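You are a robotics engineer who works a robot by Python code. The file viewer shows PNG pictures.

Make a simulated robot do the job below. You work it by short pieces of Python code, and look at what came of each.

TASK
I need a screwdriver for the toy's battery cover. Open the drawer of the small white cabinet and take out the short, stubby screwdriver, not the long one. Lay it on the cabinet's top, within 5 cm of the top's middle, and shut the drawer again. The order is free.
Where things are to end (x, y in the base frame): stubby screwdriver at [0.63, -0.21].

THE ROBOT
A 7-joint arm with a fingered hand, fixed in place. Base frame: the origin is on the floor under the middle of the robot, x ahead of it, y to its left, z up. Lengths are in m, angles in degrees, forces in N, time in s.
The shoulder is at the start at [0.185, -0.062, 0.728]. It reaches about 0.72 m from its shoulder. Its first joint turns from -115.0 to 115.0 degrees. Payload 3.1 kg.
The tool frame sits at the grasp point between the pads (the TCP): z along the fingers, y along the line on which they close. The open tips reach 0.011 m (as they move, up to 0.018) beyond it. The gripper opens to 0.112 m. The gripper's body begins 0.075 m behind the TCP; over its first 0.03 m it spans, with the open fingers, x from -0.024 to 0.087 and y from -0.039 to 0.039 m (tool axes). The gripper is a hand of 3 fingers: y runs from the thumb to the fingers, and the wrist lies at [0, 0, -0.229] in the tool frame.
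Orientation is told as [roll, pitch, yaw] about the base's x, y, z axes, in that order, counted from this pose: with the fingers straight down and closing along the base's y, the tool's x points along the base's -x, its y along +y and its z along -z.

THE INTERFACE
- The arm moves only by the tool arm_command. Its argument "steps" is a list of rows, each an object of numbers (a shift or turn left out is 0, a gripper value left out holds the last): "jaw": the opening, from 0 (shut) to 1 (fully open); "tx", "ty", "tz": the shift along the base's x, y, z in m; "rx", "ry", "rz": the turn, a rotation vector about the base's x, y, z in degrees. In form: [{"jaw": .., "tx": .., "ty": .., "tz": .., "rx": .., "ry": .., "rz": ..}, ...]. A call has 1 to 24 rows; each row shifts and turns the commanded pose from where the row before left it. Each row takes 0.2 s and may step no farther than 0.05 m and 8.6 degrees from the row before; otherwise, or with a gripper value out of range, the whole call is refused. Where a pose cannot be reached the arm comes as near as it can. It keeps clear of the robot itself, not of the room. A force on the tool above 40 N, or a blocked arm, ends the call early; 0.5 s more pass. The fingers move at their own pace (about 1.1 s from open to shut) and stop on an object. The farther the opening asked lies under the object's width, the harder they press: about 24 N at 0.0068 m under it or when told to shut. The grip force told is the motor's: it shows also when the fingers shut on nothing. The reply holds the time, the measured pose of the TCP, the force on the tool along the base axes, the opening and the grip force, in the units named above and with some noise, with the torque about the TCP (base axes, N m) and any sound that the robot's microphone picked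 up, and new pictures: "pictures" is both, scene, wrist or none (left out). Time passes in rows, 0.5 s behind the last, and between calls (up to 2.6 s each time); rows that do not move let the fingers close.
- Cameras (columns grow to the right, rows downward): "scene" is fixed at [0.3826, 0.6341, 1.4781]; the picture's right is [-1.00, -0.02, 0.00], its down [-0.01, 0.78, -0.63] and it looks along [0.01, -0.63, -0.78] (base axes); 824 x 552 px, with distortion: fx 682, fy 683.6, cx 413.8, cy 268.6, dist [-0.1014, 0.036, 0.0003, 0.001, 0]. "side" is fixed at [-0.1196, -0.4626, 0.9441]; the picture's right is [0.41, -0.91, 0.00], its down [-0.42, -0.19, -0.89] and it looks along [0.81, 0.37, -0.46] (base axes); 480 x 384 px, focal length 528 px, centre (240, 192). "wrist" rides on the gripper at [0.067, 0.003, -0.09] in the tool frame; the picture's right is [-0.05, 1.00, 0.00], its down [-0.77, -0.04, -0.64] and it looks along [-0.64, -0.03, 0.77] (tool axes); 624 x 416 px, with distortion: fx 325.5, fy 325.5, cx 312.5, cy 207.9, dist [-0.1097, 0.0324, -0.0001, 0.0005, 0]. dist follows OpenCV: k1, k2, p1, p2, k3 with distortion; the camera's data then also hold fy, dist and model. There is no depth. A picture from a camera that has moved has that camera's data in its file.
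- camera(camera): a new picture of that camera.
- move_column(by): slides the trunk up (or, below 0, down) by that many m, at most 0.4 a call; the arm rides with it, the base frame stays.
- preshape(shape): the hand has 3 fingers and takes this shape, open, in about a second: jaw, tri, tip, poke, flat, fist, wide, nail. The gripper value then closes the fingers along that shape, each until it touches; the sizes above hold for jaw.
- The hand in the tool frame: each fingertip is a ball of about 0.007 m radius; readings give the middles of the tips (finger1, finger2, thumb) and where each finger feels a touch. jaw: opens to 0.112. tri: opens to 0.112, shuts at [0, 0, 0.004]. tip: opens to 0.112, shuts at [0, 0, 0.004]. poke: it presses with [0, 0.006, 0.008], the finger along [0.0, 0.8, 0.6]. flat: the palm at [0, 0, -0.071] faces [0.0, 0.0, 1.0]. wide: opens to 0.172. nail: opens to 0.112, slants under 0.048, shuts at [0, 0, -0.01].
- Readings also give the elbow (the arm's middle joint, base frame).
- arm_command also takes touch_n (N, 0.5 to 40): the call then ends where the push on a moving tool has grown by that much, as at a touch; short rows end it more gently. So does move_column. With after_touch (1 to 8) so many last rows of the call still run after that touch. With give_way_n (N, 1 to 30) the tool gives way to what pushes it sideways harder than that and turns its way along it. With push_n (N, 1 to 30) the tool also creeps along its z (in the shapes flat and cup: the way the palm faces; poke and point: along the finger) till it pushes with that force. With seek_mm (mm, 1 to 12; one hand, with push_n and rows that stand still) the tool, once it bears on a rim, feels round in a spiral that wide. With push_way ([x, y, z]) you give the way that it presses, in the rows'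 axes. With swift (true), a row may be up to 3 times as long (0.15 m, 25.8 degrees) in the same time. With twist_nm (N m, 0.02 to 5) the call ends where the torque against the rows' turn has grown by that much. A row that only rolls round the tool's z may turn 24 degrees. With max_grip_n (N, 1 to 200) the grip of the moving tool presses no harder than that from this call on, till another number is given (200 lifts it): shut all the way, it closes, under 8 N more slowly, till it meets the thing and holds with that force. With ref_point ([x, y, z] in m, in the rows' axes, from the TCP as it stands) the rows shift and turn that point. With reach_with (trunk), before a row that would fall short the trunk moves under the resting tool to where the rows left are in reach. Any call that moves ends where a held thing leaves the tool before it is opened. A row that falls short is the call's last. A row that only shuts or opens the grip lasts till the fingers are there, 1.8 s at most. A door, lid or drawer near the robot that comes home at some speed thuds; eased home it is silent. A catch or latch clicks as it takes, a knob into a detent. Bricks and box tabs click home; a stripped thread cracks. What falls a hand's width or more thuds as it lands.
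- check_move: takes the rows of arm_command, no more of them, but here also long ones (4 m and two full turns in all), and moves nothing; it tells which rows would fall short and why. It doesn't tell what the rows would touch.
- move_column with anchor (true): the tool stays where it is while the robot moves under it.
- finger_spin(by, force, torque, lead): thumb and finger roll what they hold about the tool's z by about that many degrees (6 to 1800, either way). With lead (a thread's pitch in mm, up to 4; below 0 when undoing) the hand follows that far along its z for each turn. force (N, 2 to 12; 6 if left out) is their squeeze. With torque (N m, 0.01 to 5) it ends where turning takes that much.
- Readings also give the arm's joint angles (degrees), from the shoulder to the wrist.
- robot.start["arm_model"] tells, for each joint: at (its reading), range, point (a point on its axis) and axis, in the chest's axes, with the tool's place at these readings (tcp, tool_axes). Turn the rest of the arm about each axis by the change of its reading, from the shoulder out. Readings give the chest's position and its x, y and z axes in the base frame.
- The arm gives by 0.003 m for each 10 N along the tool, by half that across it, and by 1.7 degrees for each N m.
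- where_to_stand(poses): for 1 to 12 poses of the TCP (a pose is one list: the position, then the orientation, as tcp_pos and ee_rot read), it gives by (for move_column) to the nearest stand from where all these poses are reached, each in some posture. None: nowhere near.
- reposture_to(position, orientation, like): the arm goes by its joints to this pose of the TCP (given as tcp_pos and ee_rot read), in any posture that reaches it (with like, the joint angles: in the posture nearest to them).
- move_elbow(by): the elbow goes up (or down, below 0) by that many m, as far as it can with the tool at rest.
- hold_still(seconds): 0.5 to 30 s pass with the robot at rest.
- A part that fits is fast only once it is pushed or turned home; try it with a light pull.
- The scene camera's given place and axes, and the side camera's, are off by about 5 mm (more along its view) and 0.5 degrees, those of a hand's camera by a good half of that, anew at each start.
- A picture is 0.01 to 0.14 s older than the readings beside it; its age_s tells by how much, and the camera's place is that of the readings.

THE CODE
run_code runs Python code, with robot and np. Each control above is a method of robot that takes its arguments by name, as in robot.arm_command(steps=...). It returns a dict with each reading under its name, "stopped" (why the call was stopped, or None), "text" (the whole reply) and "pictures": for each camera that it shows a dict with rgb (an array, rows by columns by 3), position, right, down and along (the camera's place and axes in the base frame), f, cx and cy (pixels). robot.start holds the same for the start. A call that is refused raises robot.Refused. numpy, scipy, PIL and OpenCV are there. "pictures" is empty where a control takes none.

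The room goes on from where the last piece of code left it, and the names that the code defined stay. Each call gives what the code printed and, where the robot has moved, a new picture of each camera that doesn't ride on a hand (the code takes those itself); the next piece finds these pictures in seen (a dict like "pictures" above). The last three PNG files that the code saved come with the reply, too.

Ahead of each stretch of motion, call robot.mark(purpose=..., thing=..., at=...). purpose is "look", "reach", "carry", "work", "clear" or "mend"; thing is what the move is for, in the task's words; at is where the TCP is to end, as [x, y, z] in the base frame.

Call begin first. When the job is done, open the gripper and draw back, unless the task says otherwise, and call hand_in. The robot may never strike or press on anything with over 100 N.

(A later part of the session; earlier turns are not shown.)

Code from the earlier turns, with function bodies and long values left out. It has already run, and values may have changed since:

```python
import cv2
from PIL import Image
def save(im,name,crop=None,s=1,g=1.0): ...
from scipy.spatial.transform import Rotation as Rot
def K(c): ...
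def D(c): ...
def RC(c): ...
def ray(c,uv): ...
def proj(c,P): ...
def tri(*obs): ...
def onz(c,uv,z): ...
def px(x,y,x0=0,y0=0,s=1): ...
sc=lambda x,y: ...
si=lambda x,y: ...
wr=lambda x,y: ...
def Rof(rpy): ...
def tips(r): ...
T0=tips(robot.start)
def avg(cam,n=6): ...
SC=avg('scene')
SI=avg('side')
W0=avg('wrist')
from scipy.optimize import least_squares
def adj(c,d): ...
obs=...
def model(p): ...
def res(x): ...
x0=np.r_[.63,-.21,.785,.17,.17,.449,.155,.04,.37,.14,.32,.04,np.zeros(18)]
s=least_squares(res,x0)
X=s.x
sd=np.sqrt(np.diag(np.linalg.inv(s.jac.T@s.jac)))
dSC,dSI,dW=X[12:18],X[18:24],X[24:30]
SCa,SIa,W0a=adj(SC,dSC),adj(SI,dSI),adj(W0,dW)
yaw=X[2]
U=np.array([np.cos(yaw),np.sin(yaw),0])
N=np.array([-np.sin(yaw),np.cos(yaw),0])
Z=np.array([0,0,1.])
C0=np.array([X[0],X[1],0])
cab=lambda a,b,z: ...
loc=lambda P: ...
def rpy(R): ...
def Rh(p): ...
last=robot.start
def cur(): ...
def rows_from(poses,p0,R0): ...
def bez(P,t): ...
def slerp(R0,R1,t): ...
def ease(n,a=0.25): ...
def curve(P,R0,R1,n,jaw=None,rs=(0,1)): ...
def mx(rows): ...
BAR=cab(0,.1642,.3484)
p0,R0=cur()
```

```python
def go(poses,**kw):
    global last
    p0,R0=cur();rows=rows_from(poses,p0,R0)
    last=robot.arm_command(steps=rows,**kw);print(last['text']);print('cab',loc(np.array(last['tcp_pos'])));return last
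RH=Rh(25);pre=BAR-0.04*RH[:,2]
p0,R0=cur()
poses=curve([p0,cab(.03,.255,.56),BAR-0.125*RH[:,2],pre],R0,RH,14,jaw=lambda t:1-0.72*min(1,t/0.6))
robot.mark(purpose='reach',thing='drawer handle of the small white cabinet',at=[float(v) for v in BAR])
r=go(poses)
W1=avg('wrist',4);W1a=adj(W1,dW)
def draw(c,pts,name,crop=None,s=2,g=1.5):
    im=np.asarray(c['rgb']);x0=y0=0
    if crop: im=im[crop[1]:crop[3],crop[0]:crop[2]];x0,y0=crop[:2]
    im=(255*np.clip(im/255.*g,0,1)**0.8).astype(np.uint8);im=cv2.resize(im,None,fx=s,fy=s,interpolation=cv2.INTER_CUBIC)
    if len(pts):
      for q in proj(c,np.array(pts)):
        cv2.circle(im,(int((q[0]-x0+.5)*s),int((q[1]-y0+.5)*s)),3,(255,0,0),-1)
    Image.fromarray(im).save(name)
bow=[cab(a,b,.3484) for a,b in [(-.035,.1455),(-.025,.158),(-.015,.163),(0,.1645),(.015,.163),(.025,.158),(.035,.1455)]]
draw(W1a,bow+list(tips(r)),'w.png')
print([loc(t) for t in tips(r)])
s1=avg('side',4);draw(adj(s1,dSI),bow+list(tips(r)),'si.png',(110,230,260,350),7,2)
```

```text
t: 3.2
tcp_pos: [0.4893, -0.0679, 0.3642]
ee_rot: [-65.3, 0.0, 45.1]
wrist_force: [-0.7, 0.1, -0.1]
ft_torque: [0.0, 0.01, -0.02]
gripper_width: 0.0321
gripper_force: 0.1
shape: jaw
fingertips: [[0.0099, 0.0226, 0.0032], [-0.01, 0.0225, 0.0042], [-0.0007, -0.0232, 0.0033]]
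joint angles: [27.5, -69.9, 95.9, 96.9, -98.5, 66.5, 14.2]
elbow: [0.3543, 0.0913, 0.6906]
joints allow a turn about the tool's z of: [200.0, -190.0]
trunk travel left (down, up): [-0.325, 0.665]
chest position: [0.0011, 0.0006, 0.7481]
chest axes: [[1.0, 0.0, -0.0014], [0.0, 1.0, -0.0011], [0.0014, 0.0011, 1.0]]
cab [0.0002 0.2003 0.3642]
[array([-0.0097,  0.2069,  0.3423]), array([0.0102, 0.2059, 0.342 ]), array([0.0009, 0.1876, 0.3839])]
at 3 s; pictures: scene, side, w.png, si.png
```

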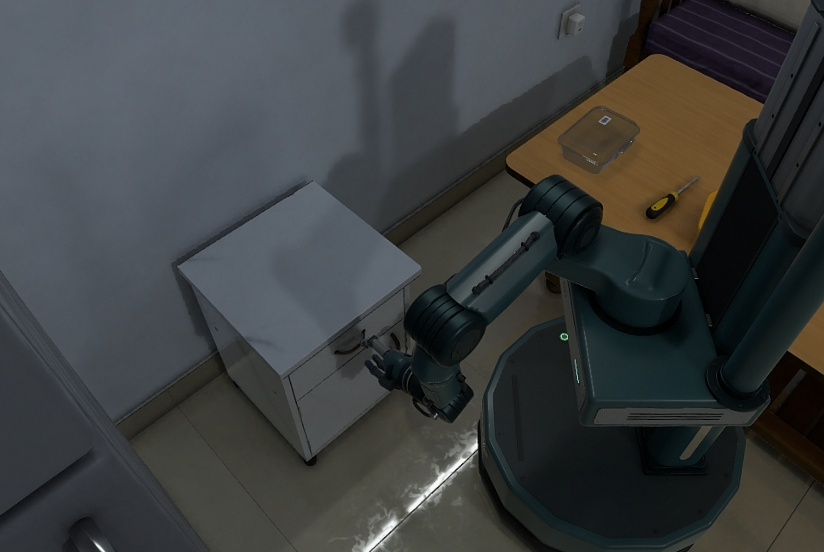

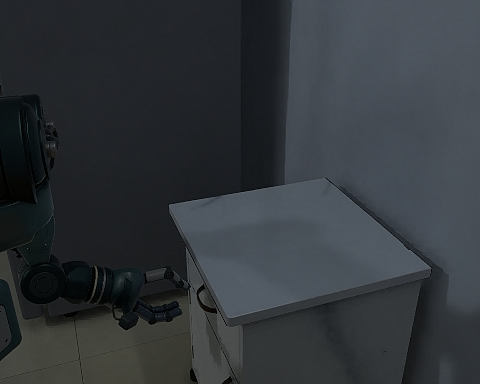

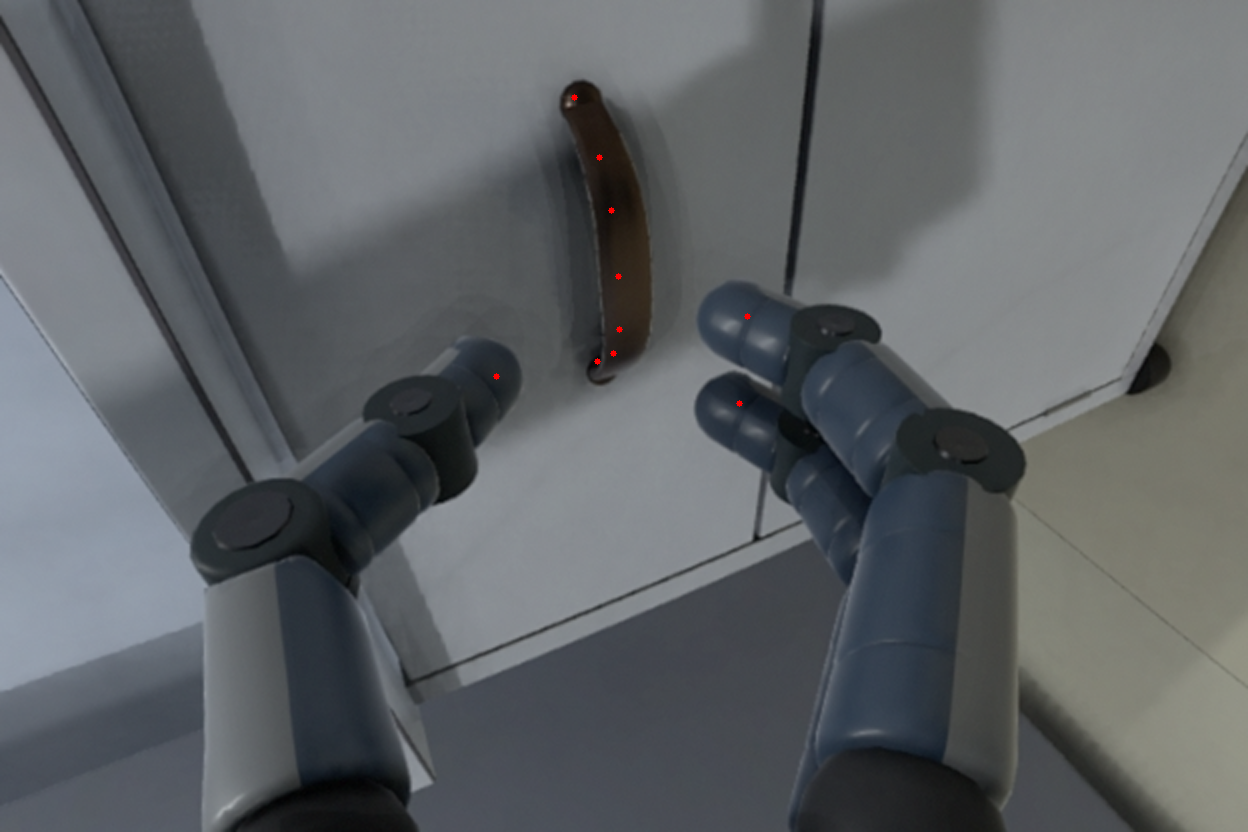

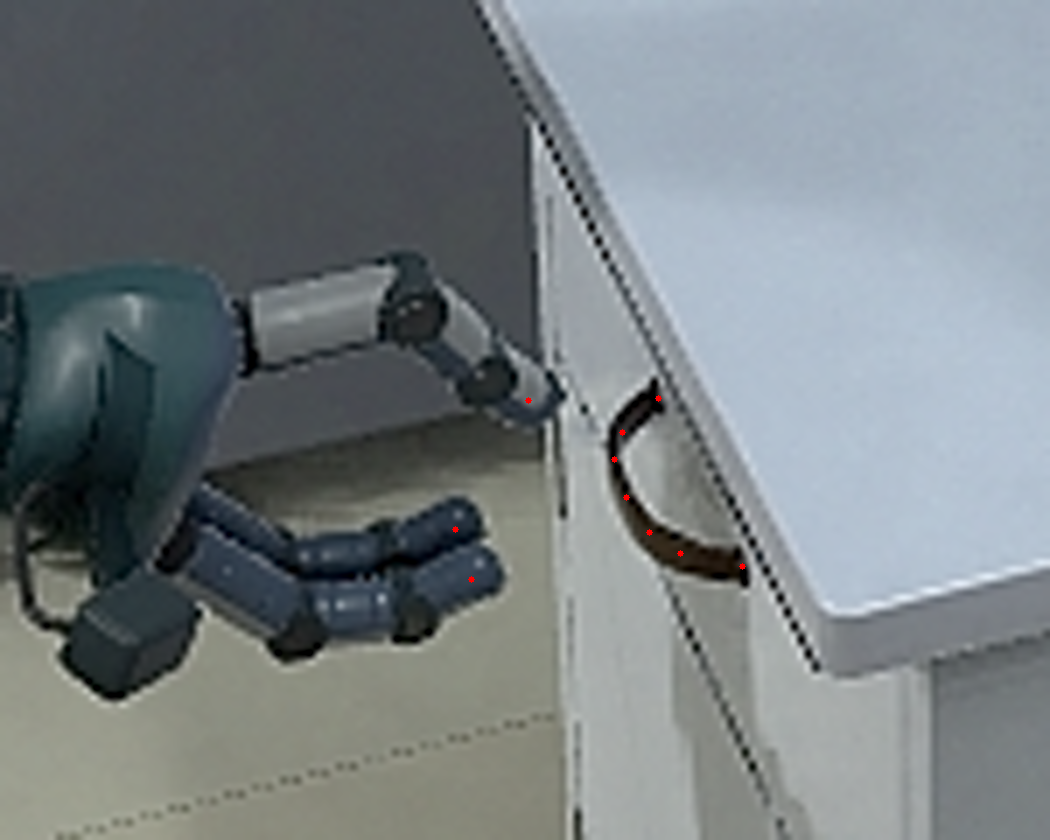

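```python
G=cab(0,.1632,.3470)
p0,R0=cur()
r=go(curve([p0,G],R0,RH,5,jaw=0.22),touch_n=5)
if not r['stopped']:
    r=robot.arm_command(steps=[dict(jaw=0.0)],pictures='wrist');last=r;print(r['text'])
print([loc(t) for t in tips(r)])
W2=avg('wrist',2);draw(adj(W2,dW),bow+list(tips(r)),'w.png')
```

```text
t: 5.2
tcp_pos: [0.5149, -0.0924, 0.3474]
ee_rot: [-64.5, 0.0, 45.0]
wrist_force: [-1.1, 1.4, -0.4]
ft_torque: [0.01, -0.02, 0.0]
gripper_width: 0.025
gripper_force: 0.1
shape: jaw
fingertips: [[0.0101, 0.0189, 0.0035], [-0.0103, 0.0186, 0.0047], [-0.0005, -0.0195, 0.003]]
touch: [-, -, [0.0005, -0.0214, 0.0115]]
joint angles: [30.8, -64.3, 99.5, 89.2, -105.4, 66.6, 9.5]
elbow: [0.3706, 0.0552, 0.6754]
joints allow a turn about the tool's z of: [210.0, -190.0]
trunk travel left (down, up): [-0.325, 0.665]
chest position: [0.001, 0.0005, 0.7481]
chest axes: [[1.0, 0.0001, -0.0014], [-0.0001, 1.0, -0.0009], [0.0014, 0.0009, 1.0]]
cab [0.0009 0.1649 0.3474]
t: 6.7
tcp_pos: [0.5156, -0.0924, 0.3472]
ee_rot: [-64.4, 0.1, 45.0]
wrist_force: [2.6, -2.3, -0.5]
mean force: [0.04, -0.17, -0.18]
ft_torque: [0.04, -0.01, 0.02]
gripper_width: 0.0084
gripper_force: 24.0
shape: jaw
fingertips: [[0.0104, 0.011, 0.0027], [-0.0098, 0.0121, 0.0036], [0.0007, -0.0058, 0.0017]]
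touch: [[0.0098, 0.0082, 0.0013], [-0.0099, 0.0083, 0.0013], [0.0, -0.0039, -0.0021]]
joint angles: [30.9, -64.2, 99.6, 89.0, -105.6, 66.5, 9.4]
elbow: [0.3695, 0.0498, 0.6746]
joints allow a turn about the tool's z of: [210.0, -190.0]
trunk travel left (down, up): [-0.325, 0.665]
chest position: [0.0014, 0.0003, 0.748]
chest axes: [[1.0, -0.0001, -0.0019], [0.0001, 1.0, -0.0007], [0.0019, 0.0007, 1.0]]
[array([-0.009 ,  0.1667,  0.3361]), array([0.0112, 0.1664, 0.3347]), array([0.0007, 0.1604, 0.3517])]
at 7 s; pictures: scene, side, w.png
```

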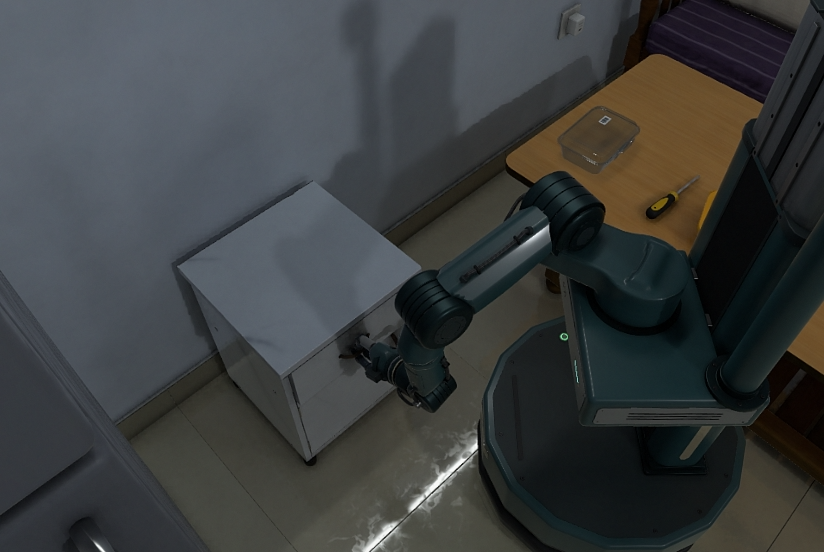

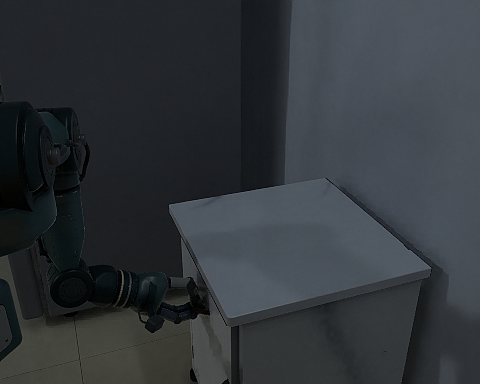

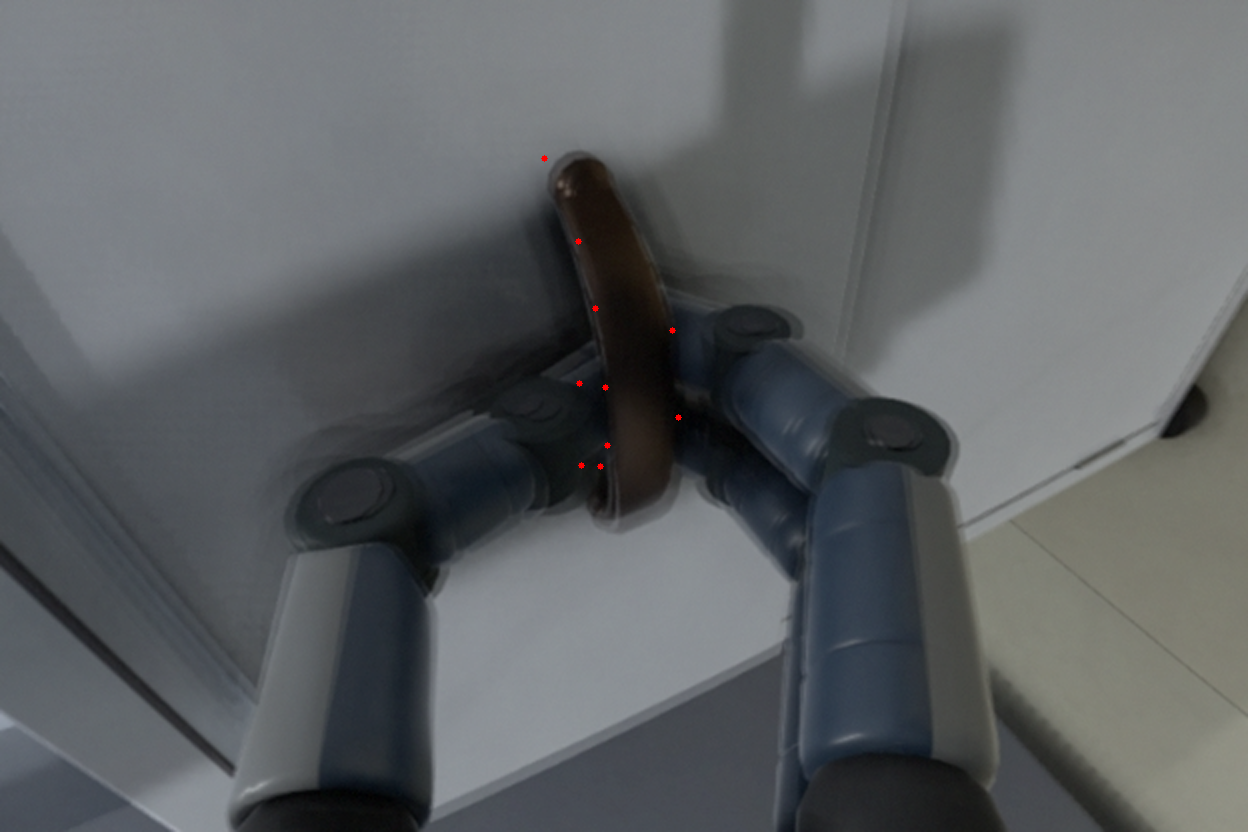

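```python
p0,R0=cur()
robot.mark(purpose='work',thing='drawer of the small white cabinet: pull it open',at=[float(v) for v in p0+N*0.15])
r=go([(p0+N*0.15*t,R0,None) for t in ease(12,.3)])
s1=avg('side',4);draw(adj(s1,dSI),[],'si.png',(60,200,280,384),5,2.5)
s2=avg('scene',4);draw(adj(s2,dSC),[],'sc.png',(270,260,500,470),5,2.2)
```

```text
t: 9.9
tcp_pos: [0.409, 0.0126, 0.3466]
ee_rot: [-64.5, -0.2, 45.2]
wrist_force: [4.5, 2.8, -0.3]
ft_torque: [0.04, -0.01, -0.04]
gripper_width: 0.0013
gripper_force: 23.6
shape: jaw
fingertips: [[0.0104, 0.0058, 0.0037], [-0.0105, 0.0058, 0.0028], [0.0, 0.0035, -0.0018]]
touch: [[0.0086, 0.0074, 0.0027], [-0.0088, 0.0077, 0.002], [0.0006, 0.0018, -0.0084]]
joint angles: [9.2, -79.7, 101.0, 96.0, -73.4, 58.3, 18.4]
elbow: [0.2725, 0.1908, 0.6732]
joints allow a turn about the tool's z of: [190.0, -210.0]
trunk travel left (down, up): [-0.325, 0.665]
chest position: [0.0008, 0.0012, 0.7497]
chest axes: [[1.0, -0.0001, -0.0016], [0.0, 1.0, -0.002], [0.0016, 0.002, 1.0]]
cab [0.0004 0.314  0.3466]
at 10 s; pictures: scene, side, si.png, sc.png
```

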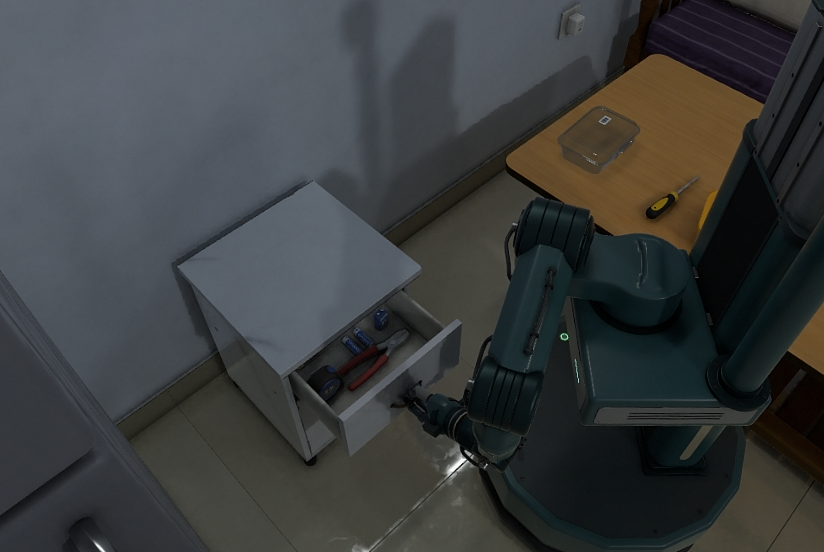

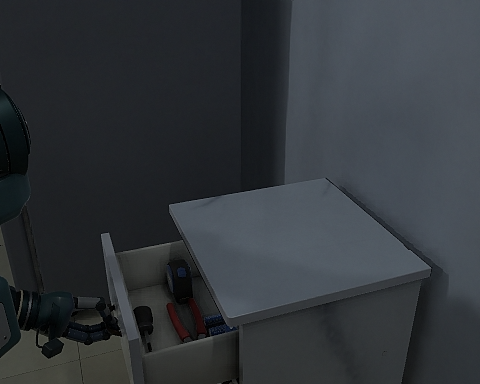

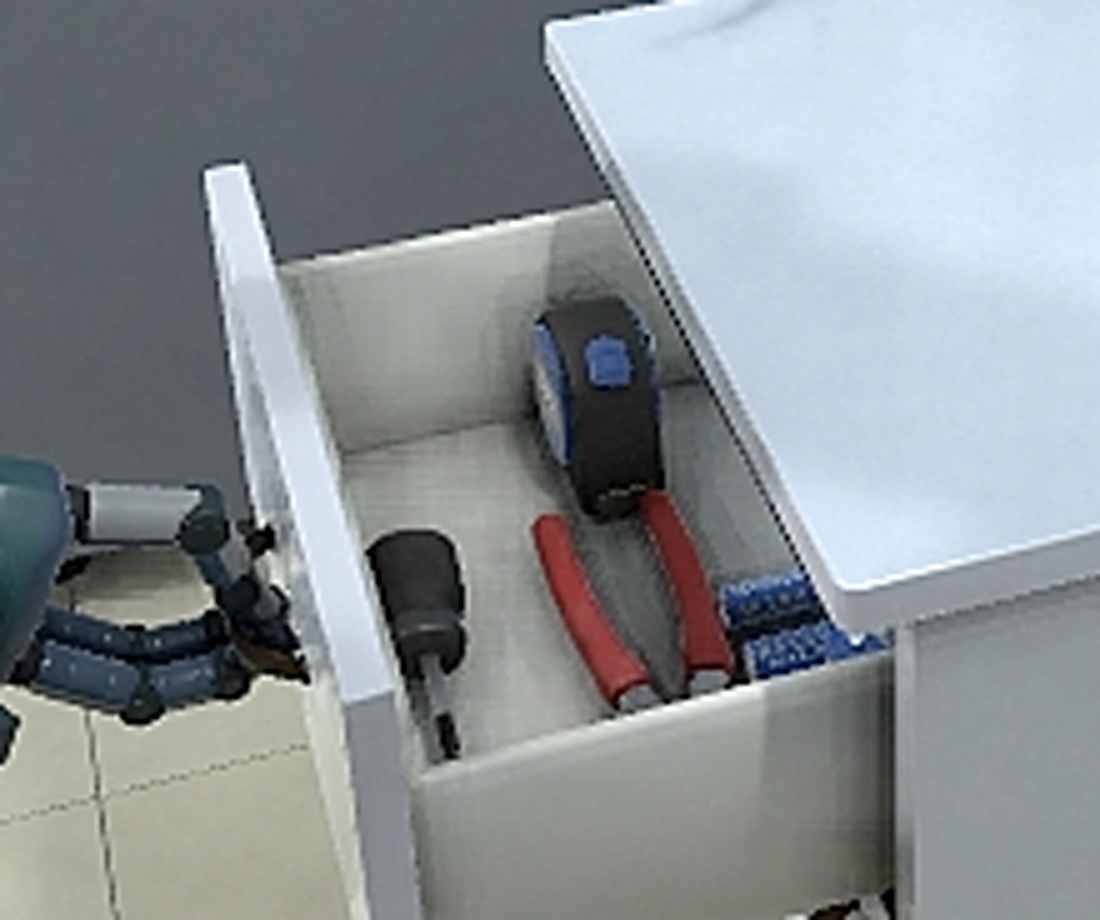

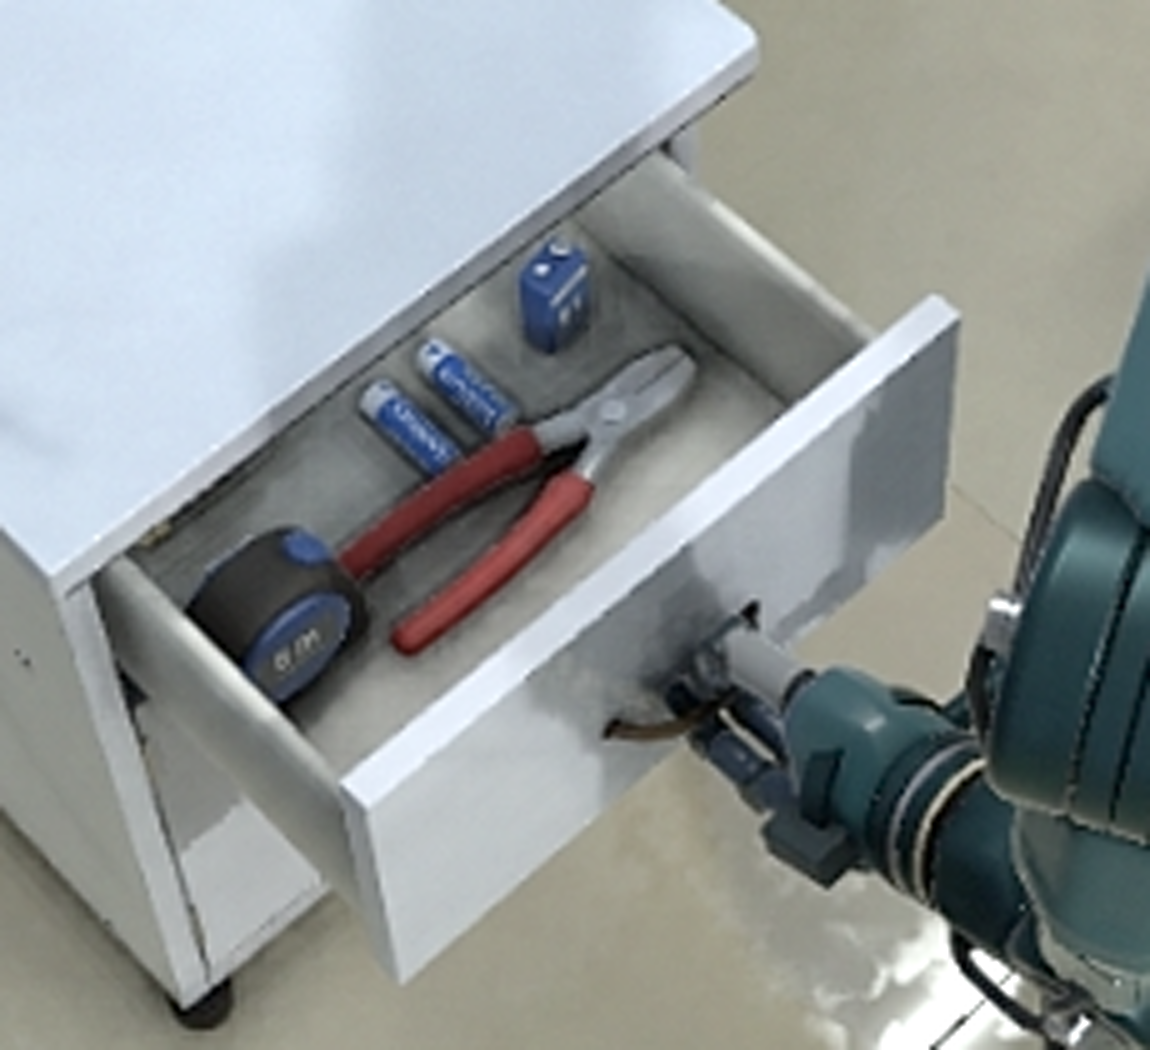

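```python
S1=adj(s1,dSI);S2=adj(s2,dSC)
a=lambda x,y:(S1,px(x,y,60,200,5)); b=lambda x,y:(S2,px(x,y,270,260,5))
def T(*o):
    P,e=tri(*o);return loc(P),e
print('front top L outer',T(a(205,170),b(365,808)),'inner',T(a(243,163),b(342,783)))
print('front top R outer',T(a(343,703),b(960,317)),'inner',T(a(390,692),b(936,294)))
print('plier tip',T(a(548,522),b(402,638)))
print('plier red end',T(a(628,690),b(572,483)),T(a(708,672),b(530,437)))
print('tape button',T(a(608,362),b(305,547)))
def onplane(c,uv,nv,d):
    o,r_=ray(c,uv);return o+r_*(d-(o-C0)@nv)/(r_@nv)
for zz in (.29,.3,.31,.32,.33):
    print(zz,'floor L edge',loc(onz(*a(345,455),zz)),loc(onz(*a(500,420),zz)),'R edge',loc(onz(*b(620,265),zz)),loc(onz(*b(780,400),zz)))
for zz in (.37,.38,.39,.4):
    print(zz,'side top L',loc(onz(*a(280,266),zz)),loc(onz(*b(130,560),zz)),'R',loc(onz(*a(425,775),zz)),loc(onz(*b(665,155),zz)))
s1=avg('side',12);draw(adj(s1,dSI),[],'si.png',(120,290,180,365),14,3.5)
```

```text
front top L outer (array([0.146 , 0.3046, 0.4307]), [np.float64(0.0003), np.float64(0.0003)]) inner (array([0.1456, 0.2914, 0.4308]), [np.float64(0.0002), np.float64(0.0002)])
front top R outer (array([-0.1441,  0.3052,  0.4301]), [np.float64(0.0001), np.float64(0.0001)]) inner (array([-0.1449,  0.2922,  0.4307]), [np.float64(0.0001), np.float64(0.0001)])
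plier tip (array([0.0564, 0.2056, 0.3093]), [np.float64(0.0008), np.float64(0.0008)])
plier red end (array([-0.0388,  0.2005,  0.3098]), [np.float64(0.0014), np.float64(0.0014)]) (array([-0.0409,  0.1729,  0.3107]), [np.float64(0.0013), np.float64(0.0013)])
tape button (array([0.0738, 0.1757, 0.3621]), [np.float64(0.0006), np.float64(0.0006)])
0.29 floor L edge [0.1464 0.2672 0.29  ] [0.1472 0.205  0.29  ] R edge [-0.1351  0.1231  0.29  ] [-0.1358  0.2197  0.29  ]
0.3 floor L edge [0.1334 0.2685 0.3   ] [0.1342 0.2073 0.3   ] R edge [-0.1304  0.1285  0.3   ] [-0.1311  0.2244  0.3   ]
0.31 floor L edge [0.1203 0.2699 0.31  ] [0.1211 0.2096 0.31  ] R edge [-0.1257  0.134   0.31  ] [-0.1264  0.229   0.31  ]
0.32 floor L edge [0.1073 0.2712 0.32  ] [0.1081 0.2118 0.32  ] R edge [-0.121   0.1394  0.32  ] [-0.1218  0.2336  0.32  ]
0.33 floor L edge [0.0942 0.2725 0.33  ] [0.095  0.2141 0.33  ] R edge [-0.1163  0.1449  0.33  ] [-0.1171  0.2383  0.33  ]
0.37 side top L [0.1663 0.2811 0.37  ] [0.1276 0.1377 0.37  ] R [-0.1165  0.2819  0.37  ] [-0.1484  0.1391  0.37  ]
0.38 side top L [0.1511 0.2824 0.38  ] [0.1302 0.1434 0.38  ] R [-0.1268  0.2831  0.38  ] [-0.1433  0.1448  0.38  ]
0.39 side top L [0.1359 0.2836 0.39  ] [0.1329 0.1491 0.39  ] R [-0.1371  0.2844  0.39  ] [-0.1381  0.1505  0.39  ]
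0.4 side top L [0.1207 0.2849 0.4   ] [0.1355 0.1548 0.4   ] R [-0.1474  0.2857  0.4   ] [-0.133   0.1562  0.4   ]
at 10 s; pictures: si.png
```

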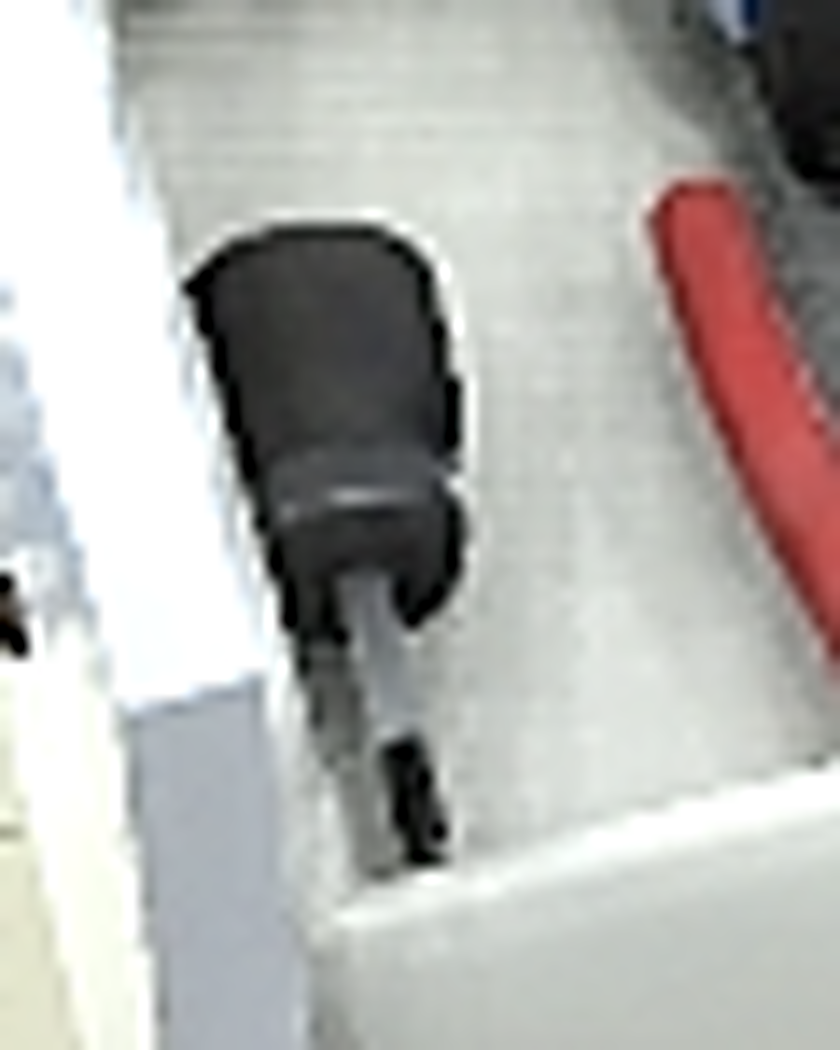

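```python
S1=adj(s1,dSI);a=lambda x,y:(S1,px(x,y,120,290,14))
for nm,p,zz in [('backL',(190,300),.317),('backR',(435,280),.317),('back',(310,290),.317),('collar',(363,575),.313),('colL',(265,545),.313),('colR',(465,530),.313),('tip',(428,860),.307),('tip',(428,860),.303),('shadow',(375,870),.301)]:
    print(nm,loc(onz(*a(*p),zz)))
print(loc(SIa['position']),loc(SCa['position']))
b=lambda x,y:(adj(s2,dSC),px(x,y,270,260,5))
draw(adj(s2,dSC),[],'sc.png',(280,300,420,420),8,3)
draw(S1,[cab(uu,nn,.301) for uu in (-.05,0,.05,.1,.13) for nn in (.25,.27,.28,.292)]+[cab(uu,.292,.391) for uu in (-.135,0,.135)],'si.png',(95,225,200,375),7,2.5)
```

```text
backL [0.0504 0.2733 0.317 ]
backR [0.0433 0.2432 0.317 ]
back [0.047  0.2586 0.317 ]
collar [-0.0029  0.2622  0.313 ]
colL [0.0065 0.2724 0.313 ]
colR [0.0006 0.2488 0.313 ]
tip [-0.0468  0.2638  0.307 ]
tip [-0.0426  0.2633  0.303 ]
shadow [-0.04    0.2692  0.301 ]
[-0.7074  0.354   0.9445] [0.4212 0.7696 1.4778]
at 10 s; pictures: sc.png, si.png
```

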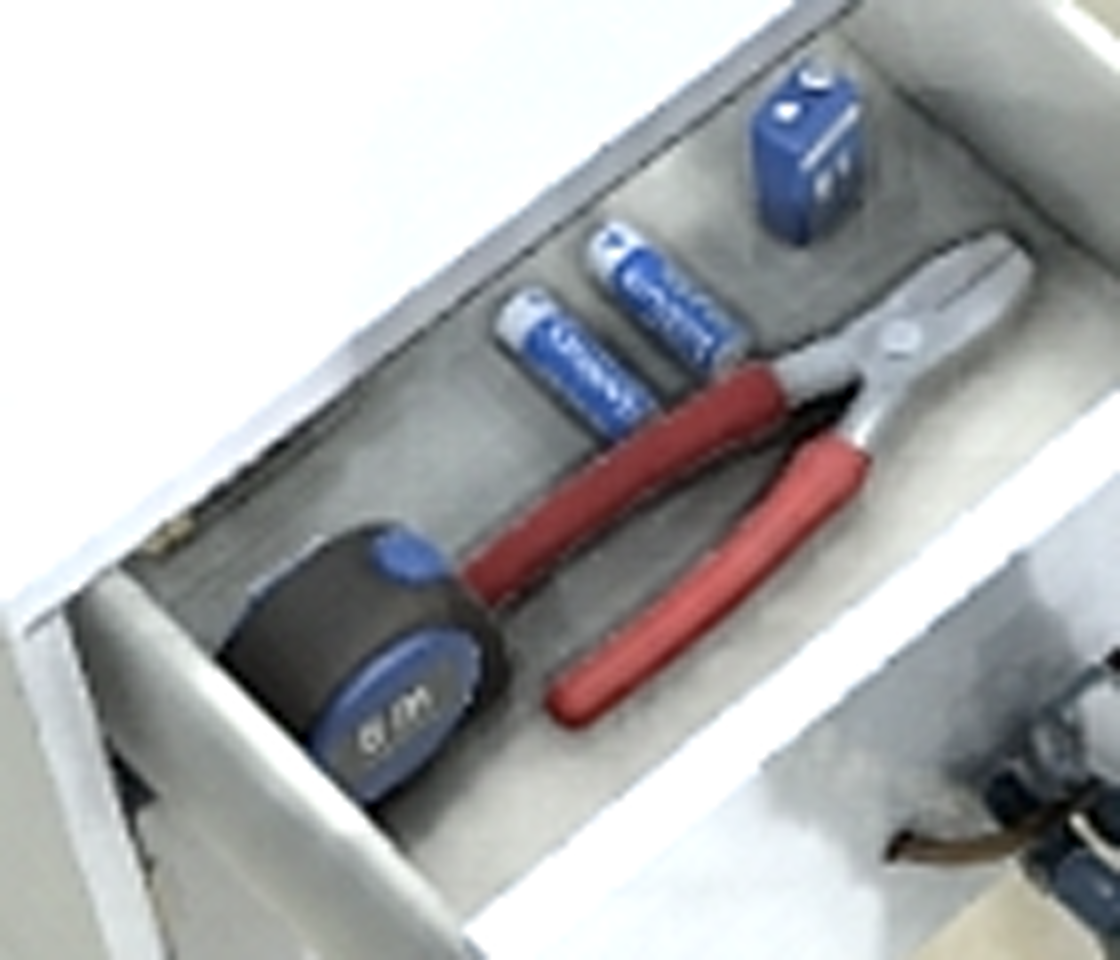

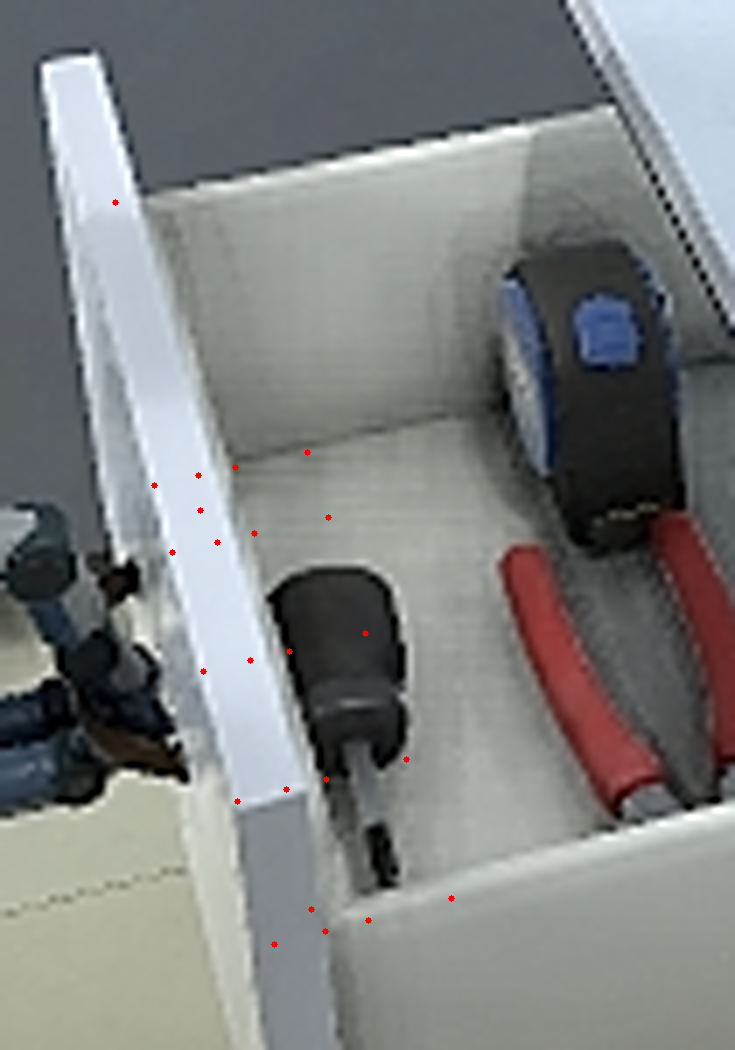

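```python
p0,R0=cur()
robot.mark(purpose='work',thing='drawer of the small white cabinet: pull it open',at=[float(v) for v in p0+N*0.055])
r=go([(p0+N*0.055*t,R0,None) for t in ease(8,.2)],touch_n=6)
s1=avg('side',8);draw(adj(s1,dSI),[],'si.png',(40,200,260,384),5,2.5)
s2=avg('scene',8);draw(adj(s2,dSC),[],'sc.png',(270,270,510,490),5,2.2)
```

```text
t: 12.7
tcp_pos: [0.3702, 0.0509, 0.347]
ee_rot: [-64.4, 0.0, 45.0]
wrist_force: [3.0, -1.4, -1.0]
ft_torque: [0.02, 0.07, -0.03]
gripper_width: 0.0012
gripper_force: 24.2
shape: jaw
fingertips: [[0.0104, 0.0058, 0.0037], [-0.0105, 0.0058, 0.0028], [0.0, 0.0035, -0.0018]]
touch: [[0.0093, 0.007, 0.0028], [-0.0085, 0.0067, 0.0033], [0.001, 0.0023, -0.0086]]
joint angles: [-1.3, -81.6, 100.7, 95.4, -60.0, 55.3, 15.6]
elbow: [0.2273, 0.2276, 0.6741]
joints allow a turn about the tool's z of: [180.0, -210.0]
trunk travel left (down, up): [-0.325, 0.665]
chest position: [0.0004, 0.0013, 0.7497]
chest axes: [[1.0, 0.0001, -0.0011], [-0.0001, 1.0, -0.0021], [0.0011, 0.0021, 1.0]]
cab [0.0001 0.3686 0.347 ]
at 13 s; pictures: scene, side, si.png, sc.png
```

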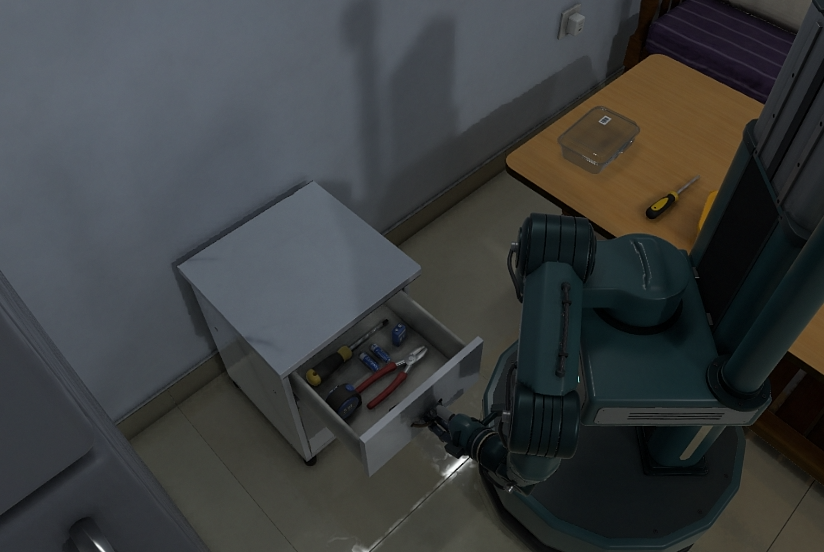

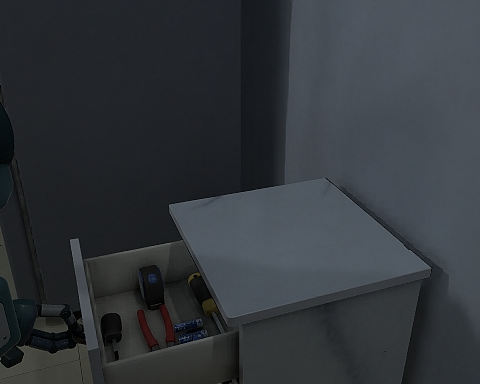

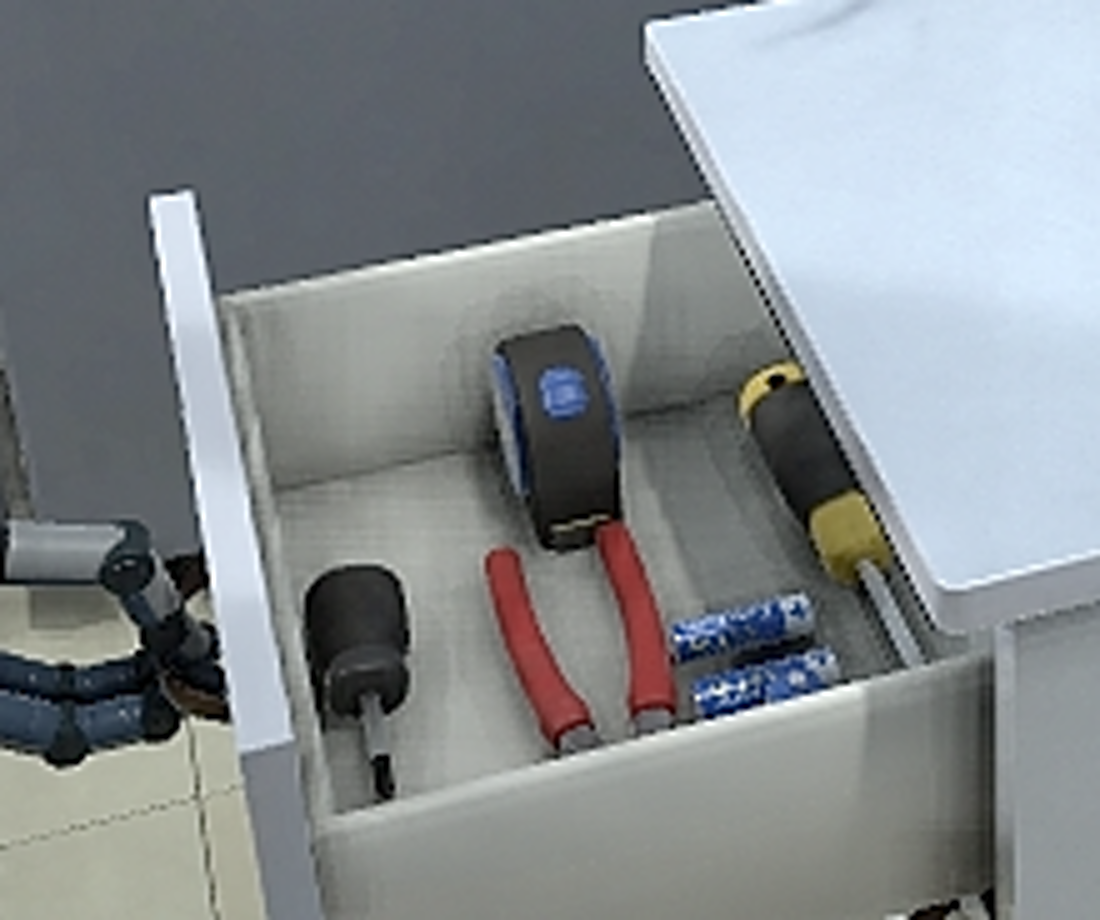

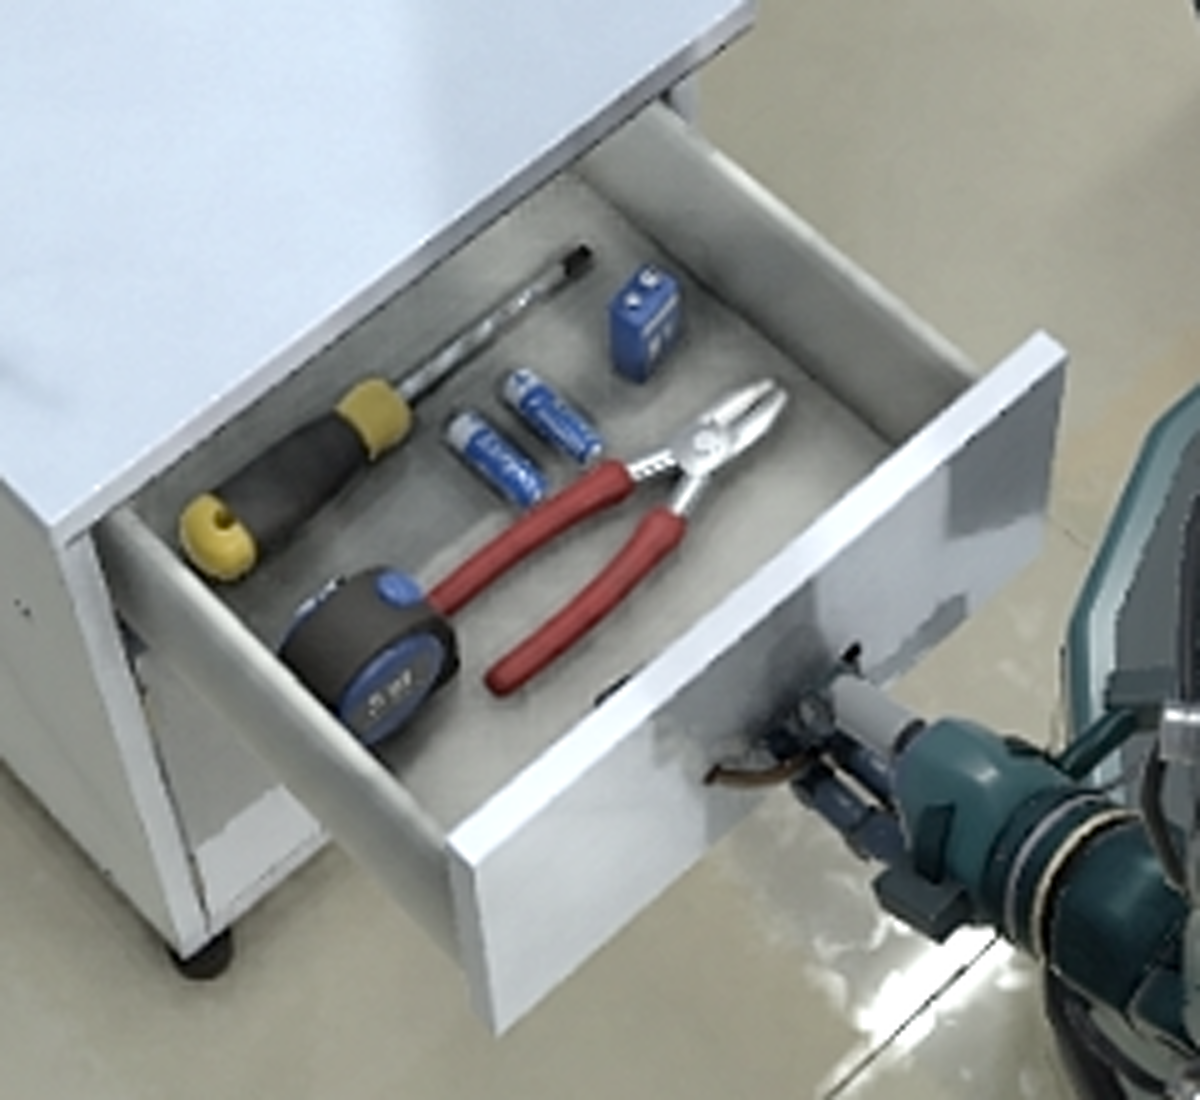

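```python
S1=adj(s1,dSI);S2=adj(s2,dSC)
a=lambda x,y:(S1,px(x,y,40,200,5)); b=lambda x,y:(S2,px(x,y,270,270,5))
print('front top L outer',T(a(150,197),b(472,868)),'inner',T(a(192,190),b(447,838)))
print('front top R outer',T(a(243,752),b(1068,355)),'inner',T(a(292,740),b(1043,330)))
print('inner wall',loc(onz(*a(238,310),.391)),loc(onz(*a(330,815),.391)),loc(onz(*a(280,540),.391)))
print('plier',T(a(502,555),b(497,682)))
for nm,p,zz in [('L',(305,605),.317),('R',(405,595),.317),('back',(354,592),.317),('collar',(369,700),.313),('colL',(326,690),.313),('colR',(409,680),.313),('tip',(386,798),.307),('tip',(386,798),.312)]:
    print(nm,loc(onz(*a(*p),zz)))
draw(S1,[],'si.png',(90,300,135,370),14,3.5)
am=robot.start['arm_model']
PT=np.array(am['point']);AX=np.array(am['axis']);AX/=np.linalg.norm(AX,axis=1)[:,None];Q0=np.array(am['at']);LIM=np.array(am['range'])
def fk(q,h=0.7481):
    R=np.eye(3);t=np.zeros(3);pts=[]
    for i in range(7):
        pts.append(R@PT[i]+t)
        Ri=Rot.from_rotvec(AX[i]*np.radians(q[i]-Q0[i])).as_matrix()
        t=t+R@(PT[i]-Ri@PT[i]);R=R@Ri
    Rc=np.array(robot.start['chest axes']).T;o=np.array([.0011,.0002,h])
    return Rc@(R@np.array(am['tcp'])+t)+o,Rc@R@np.array(am['tool_axes']).T,np.array(pts)@Rc.T+o
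print(fk(r['joint angles'])[0],r['tcp_pos'],rpy(fk(r['joint angles'])[1]))
def ik(p,R,q0,h=.7481,w=1e-4):
    def f(q):
        pp,RR,_=fk(q,h);return np.r_[pp-p,.2*Rot.from_matrix(RR@R.T).as_rotvec(),w*np.radians(q-q0)*10]
    s=least_squares(f,np.clip(q0,LIM[:,0]+.1,LIM[:,1]-.1),bounds=(LIM[:,0],LIM[:,1]),x_scale=50);return s.x,np.linalg.norm(s.fun[:6])
def RA(t):
    t=np.radians(t);z=-Z*np.cos(t)+N*np.sin(t);y=-U;return np.array([np.cross(y,z),y,z]).T
for t in (8,12,18):
  for q0 in ([0,0,90,90,-120,-10,-90],[0,0,90,90,50,10,90],[40,-60,90,90,-120,-10,-90],[40,-60,90,90,50,10,90],[-40,60,90,90,-120,-10,-90]):
    q,e=ik(cab(.025,.315,.315),RA(t),np.array(q0,float));print(t,q.round(0),round(e,4))
```

```text
front top L outer (array([0.1465, 0.3593, 0.4307]), [np.float64(0.0), np.float64(0.0)]) inner (array([0.1455, 0.3451, 0.4309]), [np.float64(0.0004), np.float64(0.0004)])
front top R outer (array([-0.1441,  0.359 ,  0.4299]), [np.float64(0.0007), np.float64(0.0007)]) inner (array([-0.1451,  0.3459,  0.4309]), [np.float64(0.0004), np.float64(0.0004)])
inner wall [0.1238 0.3361 0.391 ] [-0.1343  0.3386  0.391 ] [-0.0102  0.3374  0.391 ]
plier (array([0.0568, 0.2605, 0.3088]), [np.float64(0.0002), np.float64(0.0002)])
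L [0.0447 0.3312 0.317 ]
R [0.0378 0.2976 0.317 ]
back [0.0456 0.3142 0.317 ]
collar [-0.0058  0.317   0.313 ]
colL [0.0041 0.3299 0.313 ]
colR [-0.0008  0.3029  0.313 ]
tip [-0.0461  0.3182  0.307 ]
tip [-0.0513  0.3185  0.312 ]
[0.3699 0.0503 0.3451] [0.3702, 0.0509, 0.347] [-64.3383  -0.1348  45.0195]
8 [ -17.   24.   77.  107. -121.   -6. -112.] 0.0
8 [-19.  27.  77. 106.  54.   6.  72.] 0.0
8 [  29.  -45.   77.  101. -128.   -9.  -80.] 0.0
8 [ 31. -48.  77. 100.  48.   9. 103.] 0.0
8 [ -27.   39.   77.  103. -146.   -8.  -91.] 0.0
12 [   1.   -1.   77.  105. -124.  -10. -101.] 0.0
12 [ -2.   3.  77. 105.  54.  10.  79.] 0.0
12 [  31.  -45.   78.   97. -136.  -15.  -75.] 0.0
12 [ 33. -47.  79.  96.  43.  15. 107.] 0.0
12 [ -29.   43.   78.   98. -157.  -15.  -83.] 0.0
18 [   4.   -3.   79.   99. -139.  -19.  -87.] 0.0
18 [ 3. -1. 79. 99. 40. 19. 93.] 0.0
18 [  34.  -45.   81.   90. -141.  -24.  -72.] 0.0
18 [ 35. -46.  81.  90.  39.  24. 109.] 0.0
18 [ -29.   46.   81.   90. -161.  -26.  -80.] 0.0
at 13 s; pictures: si.png
```

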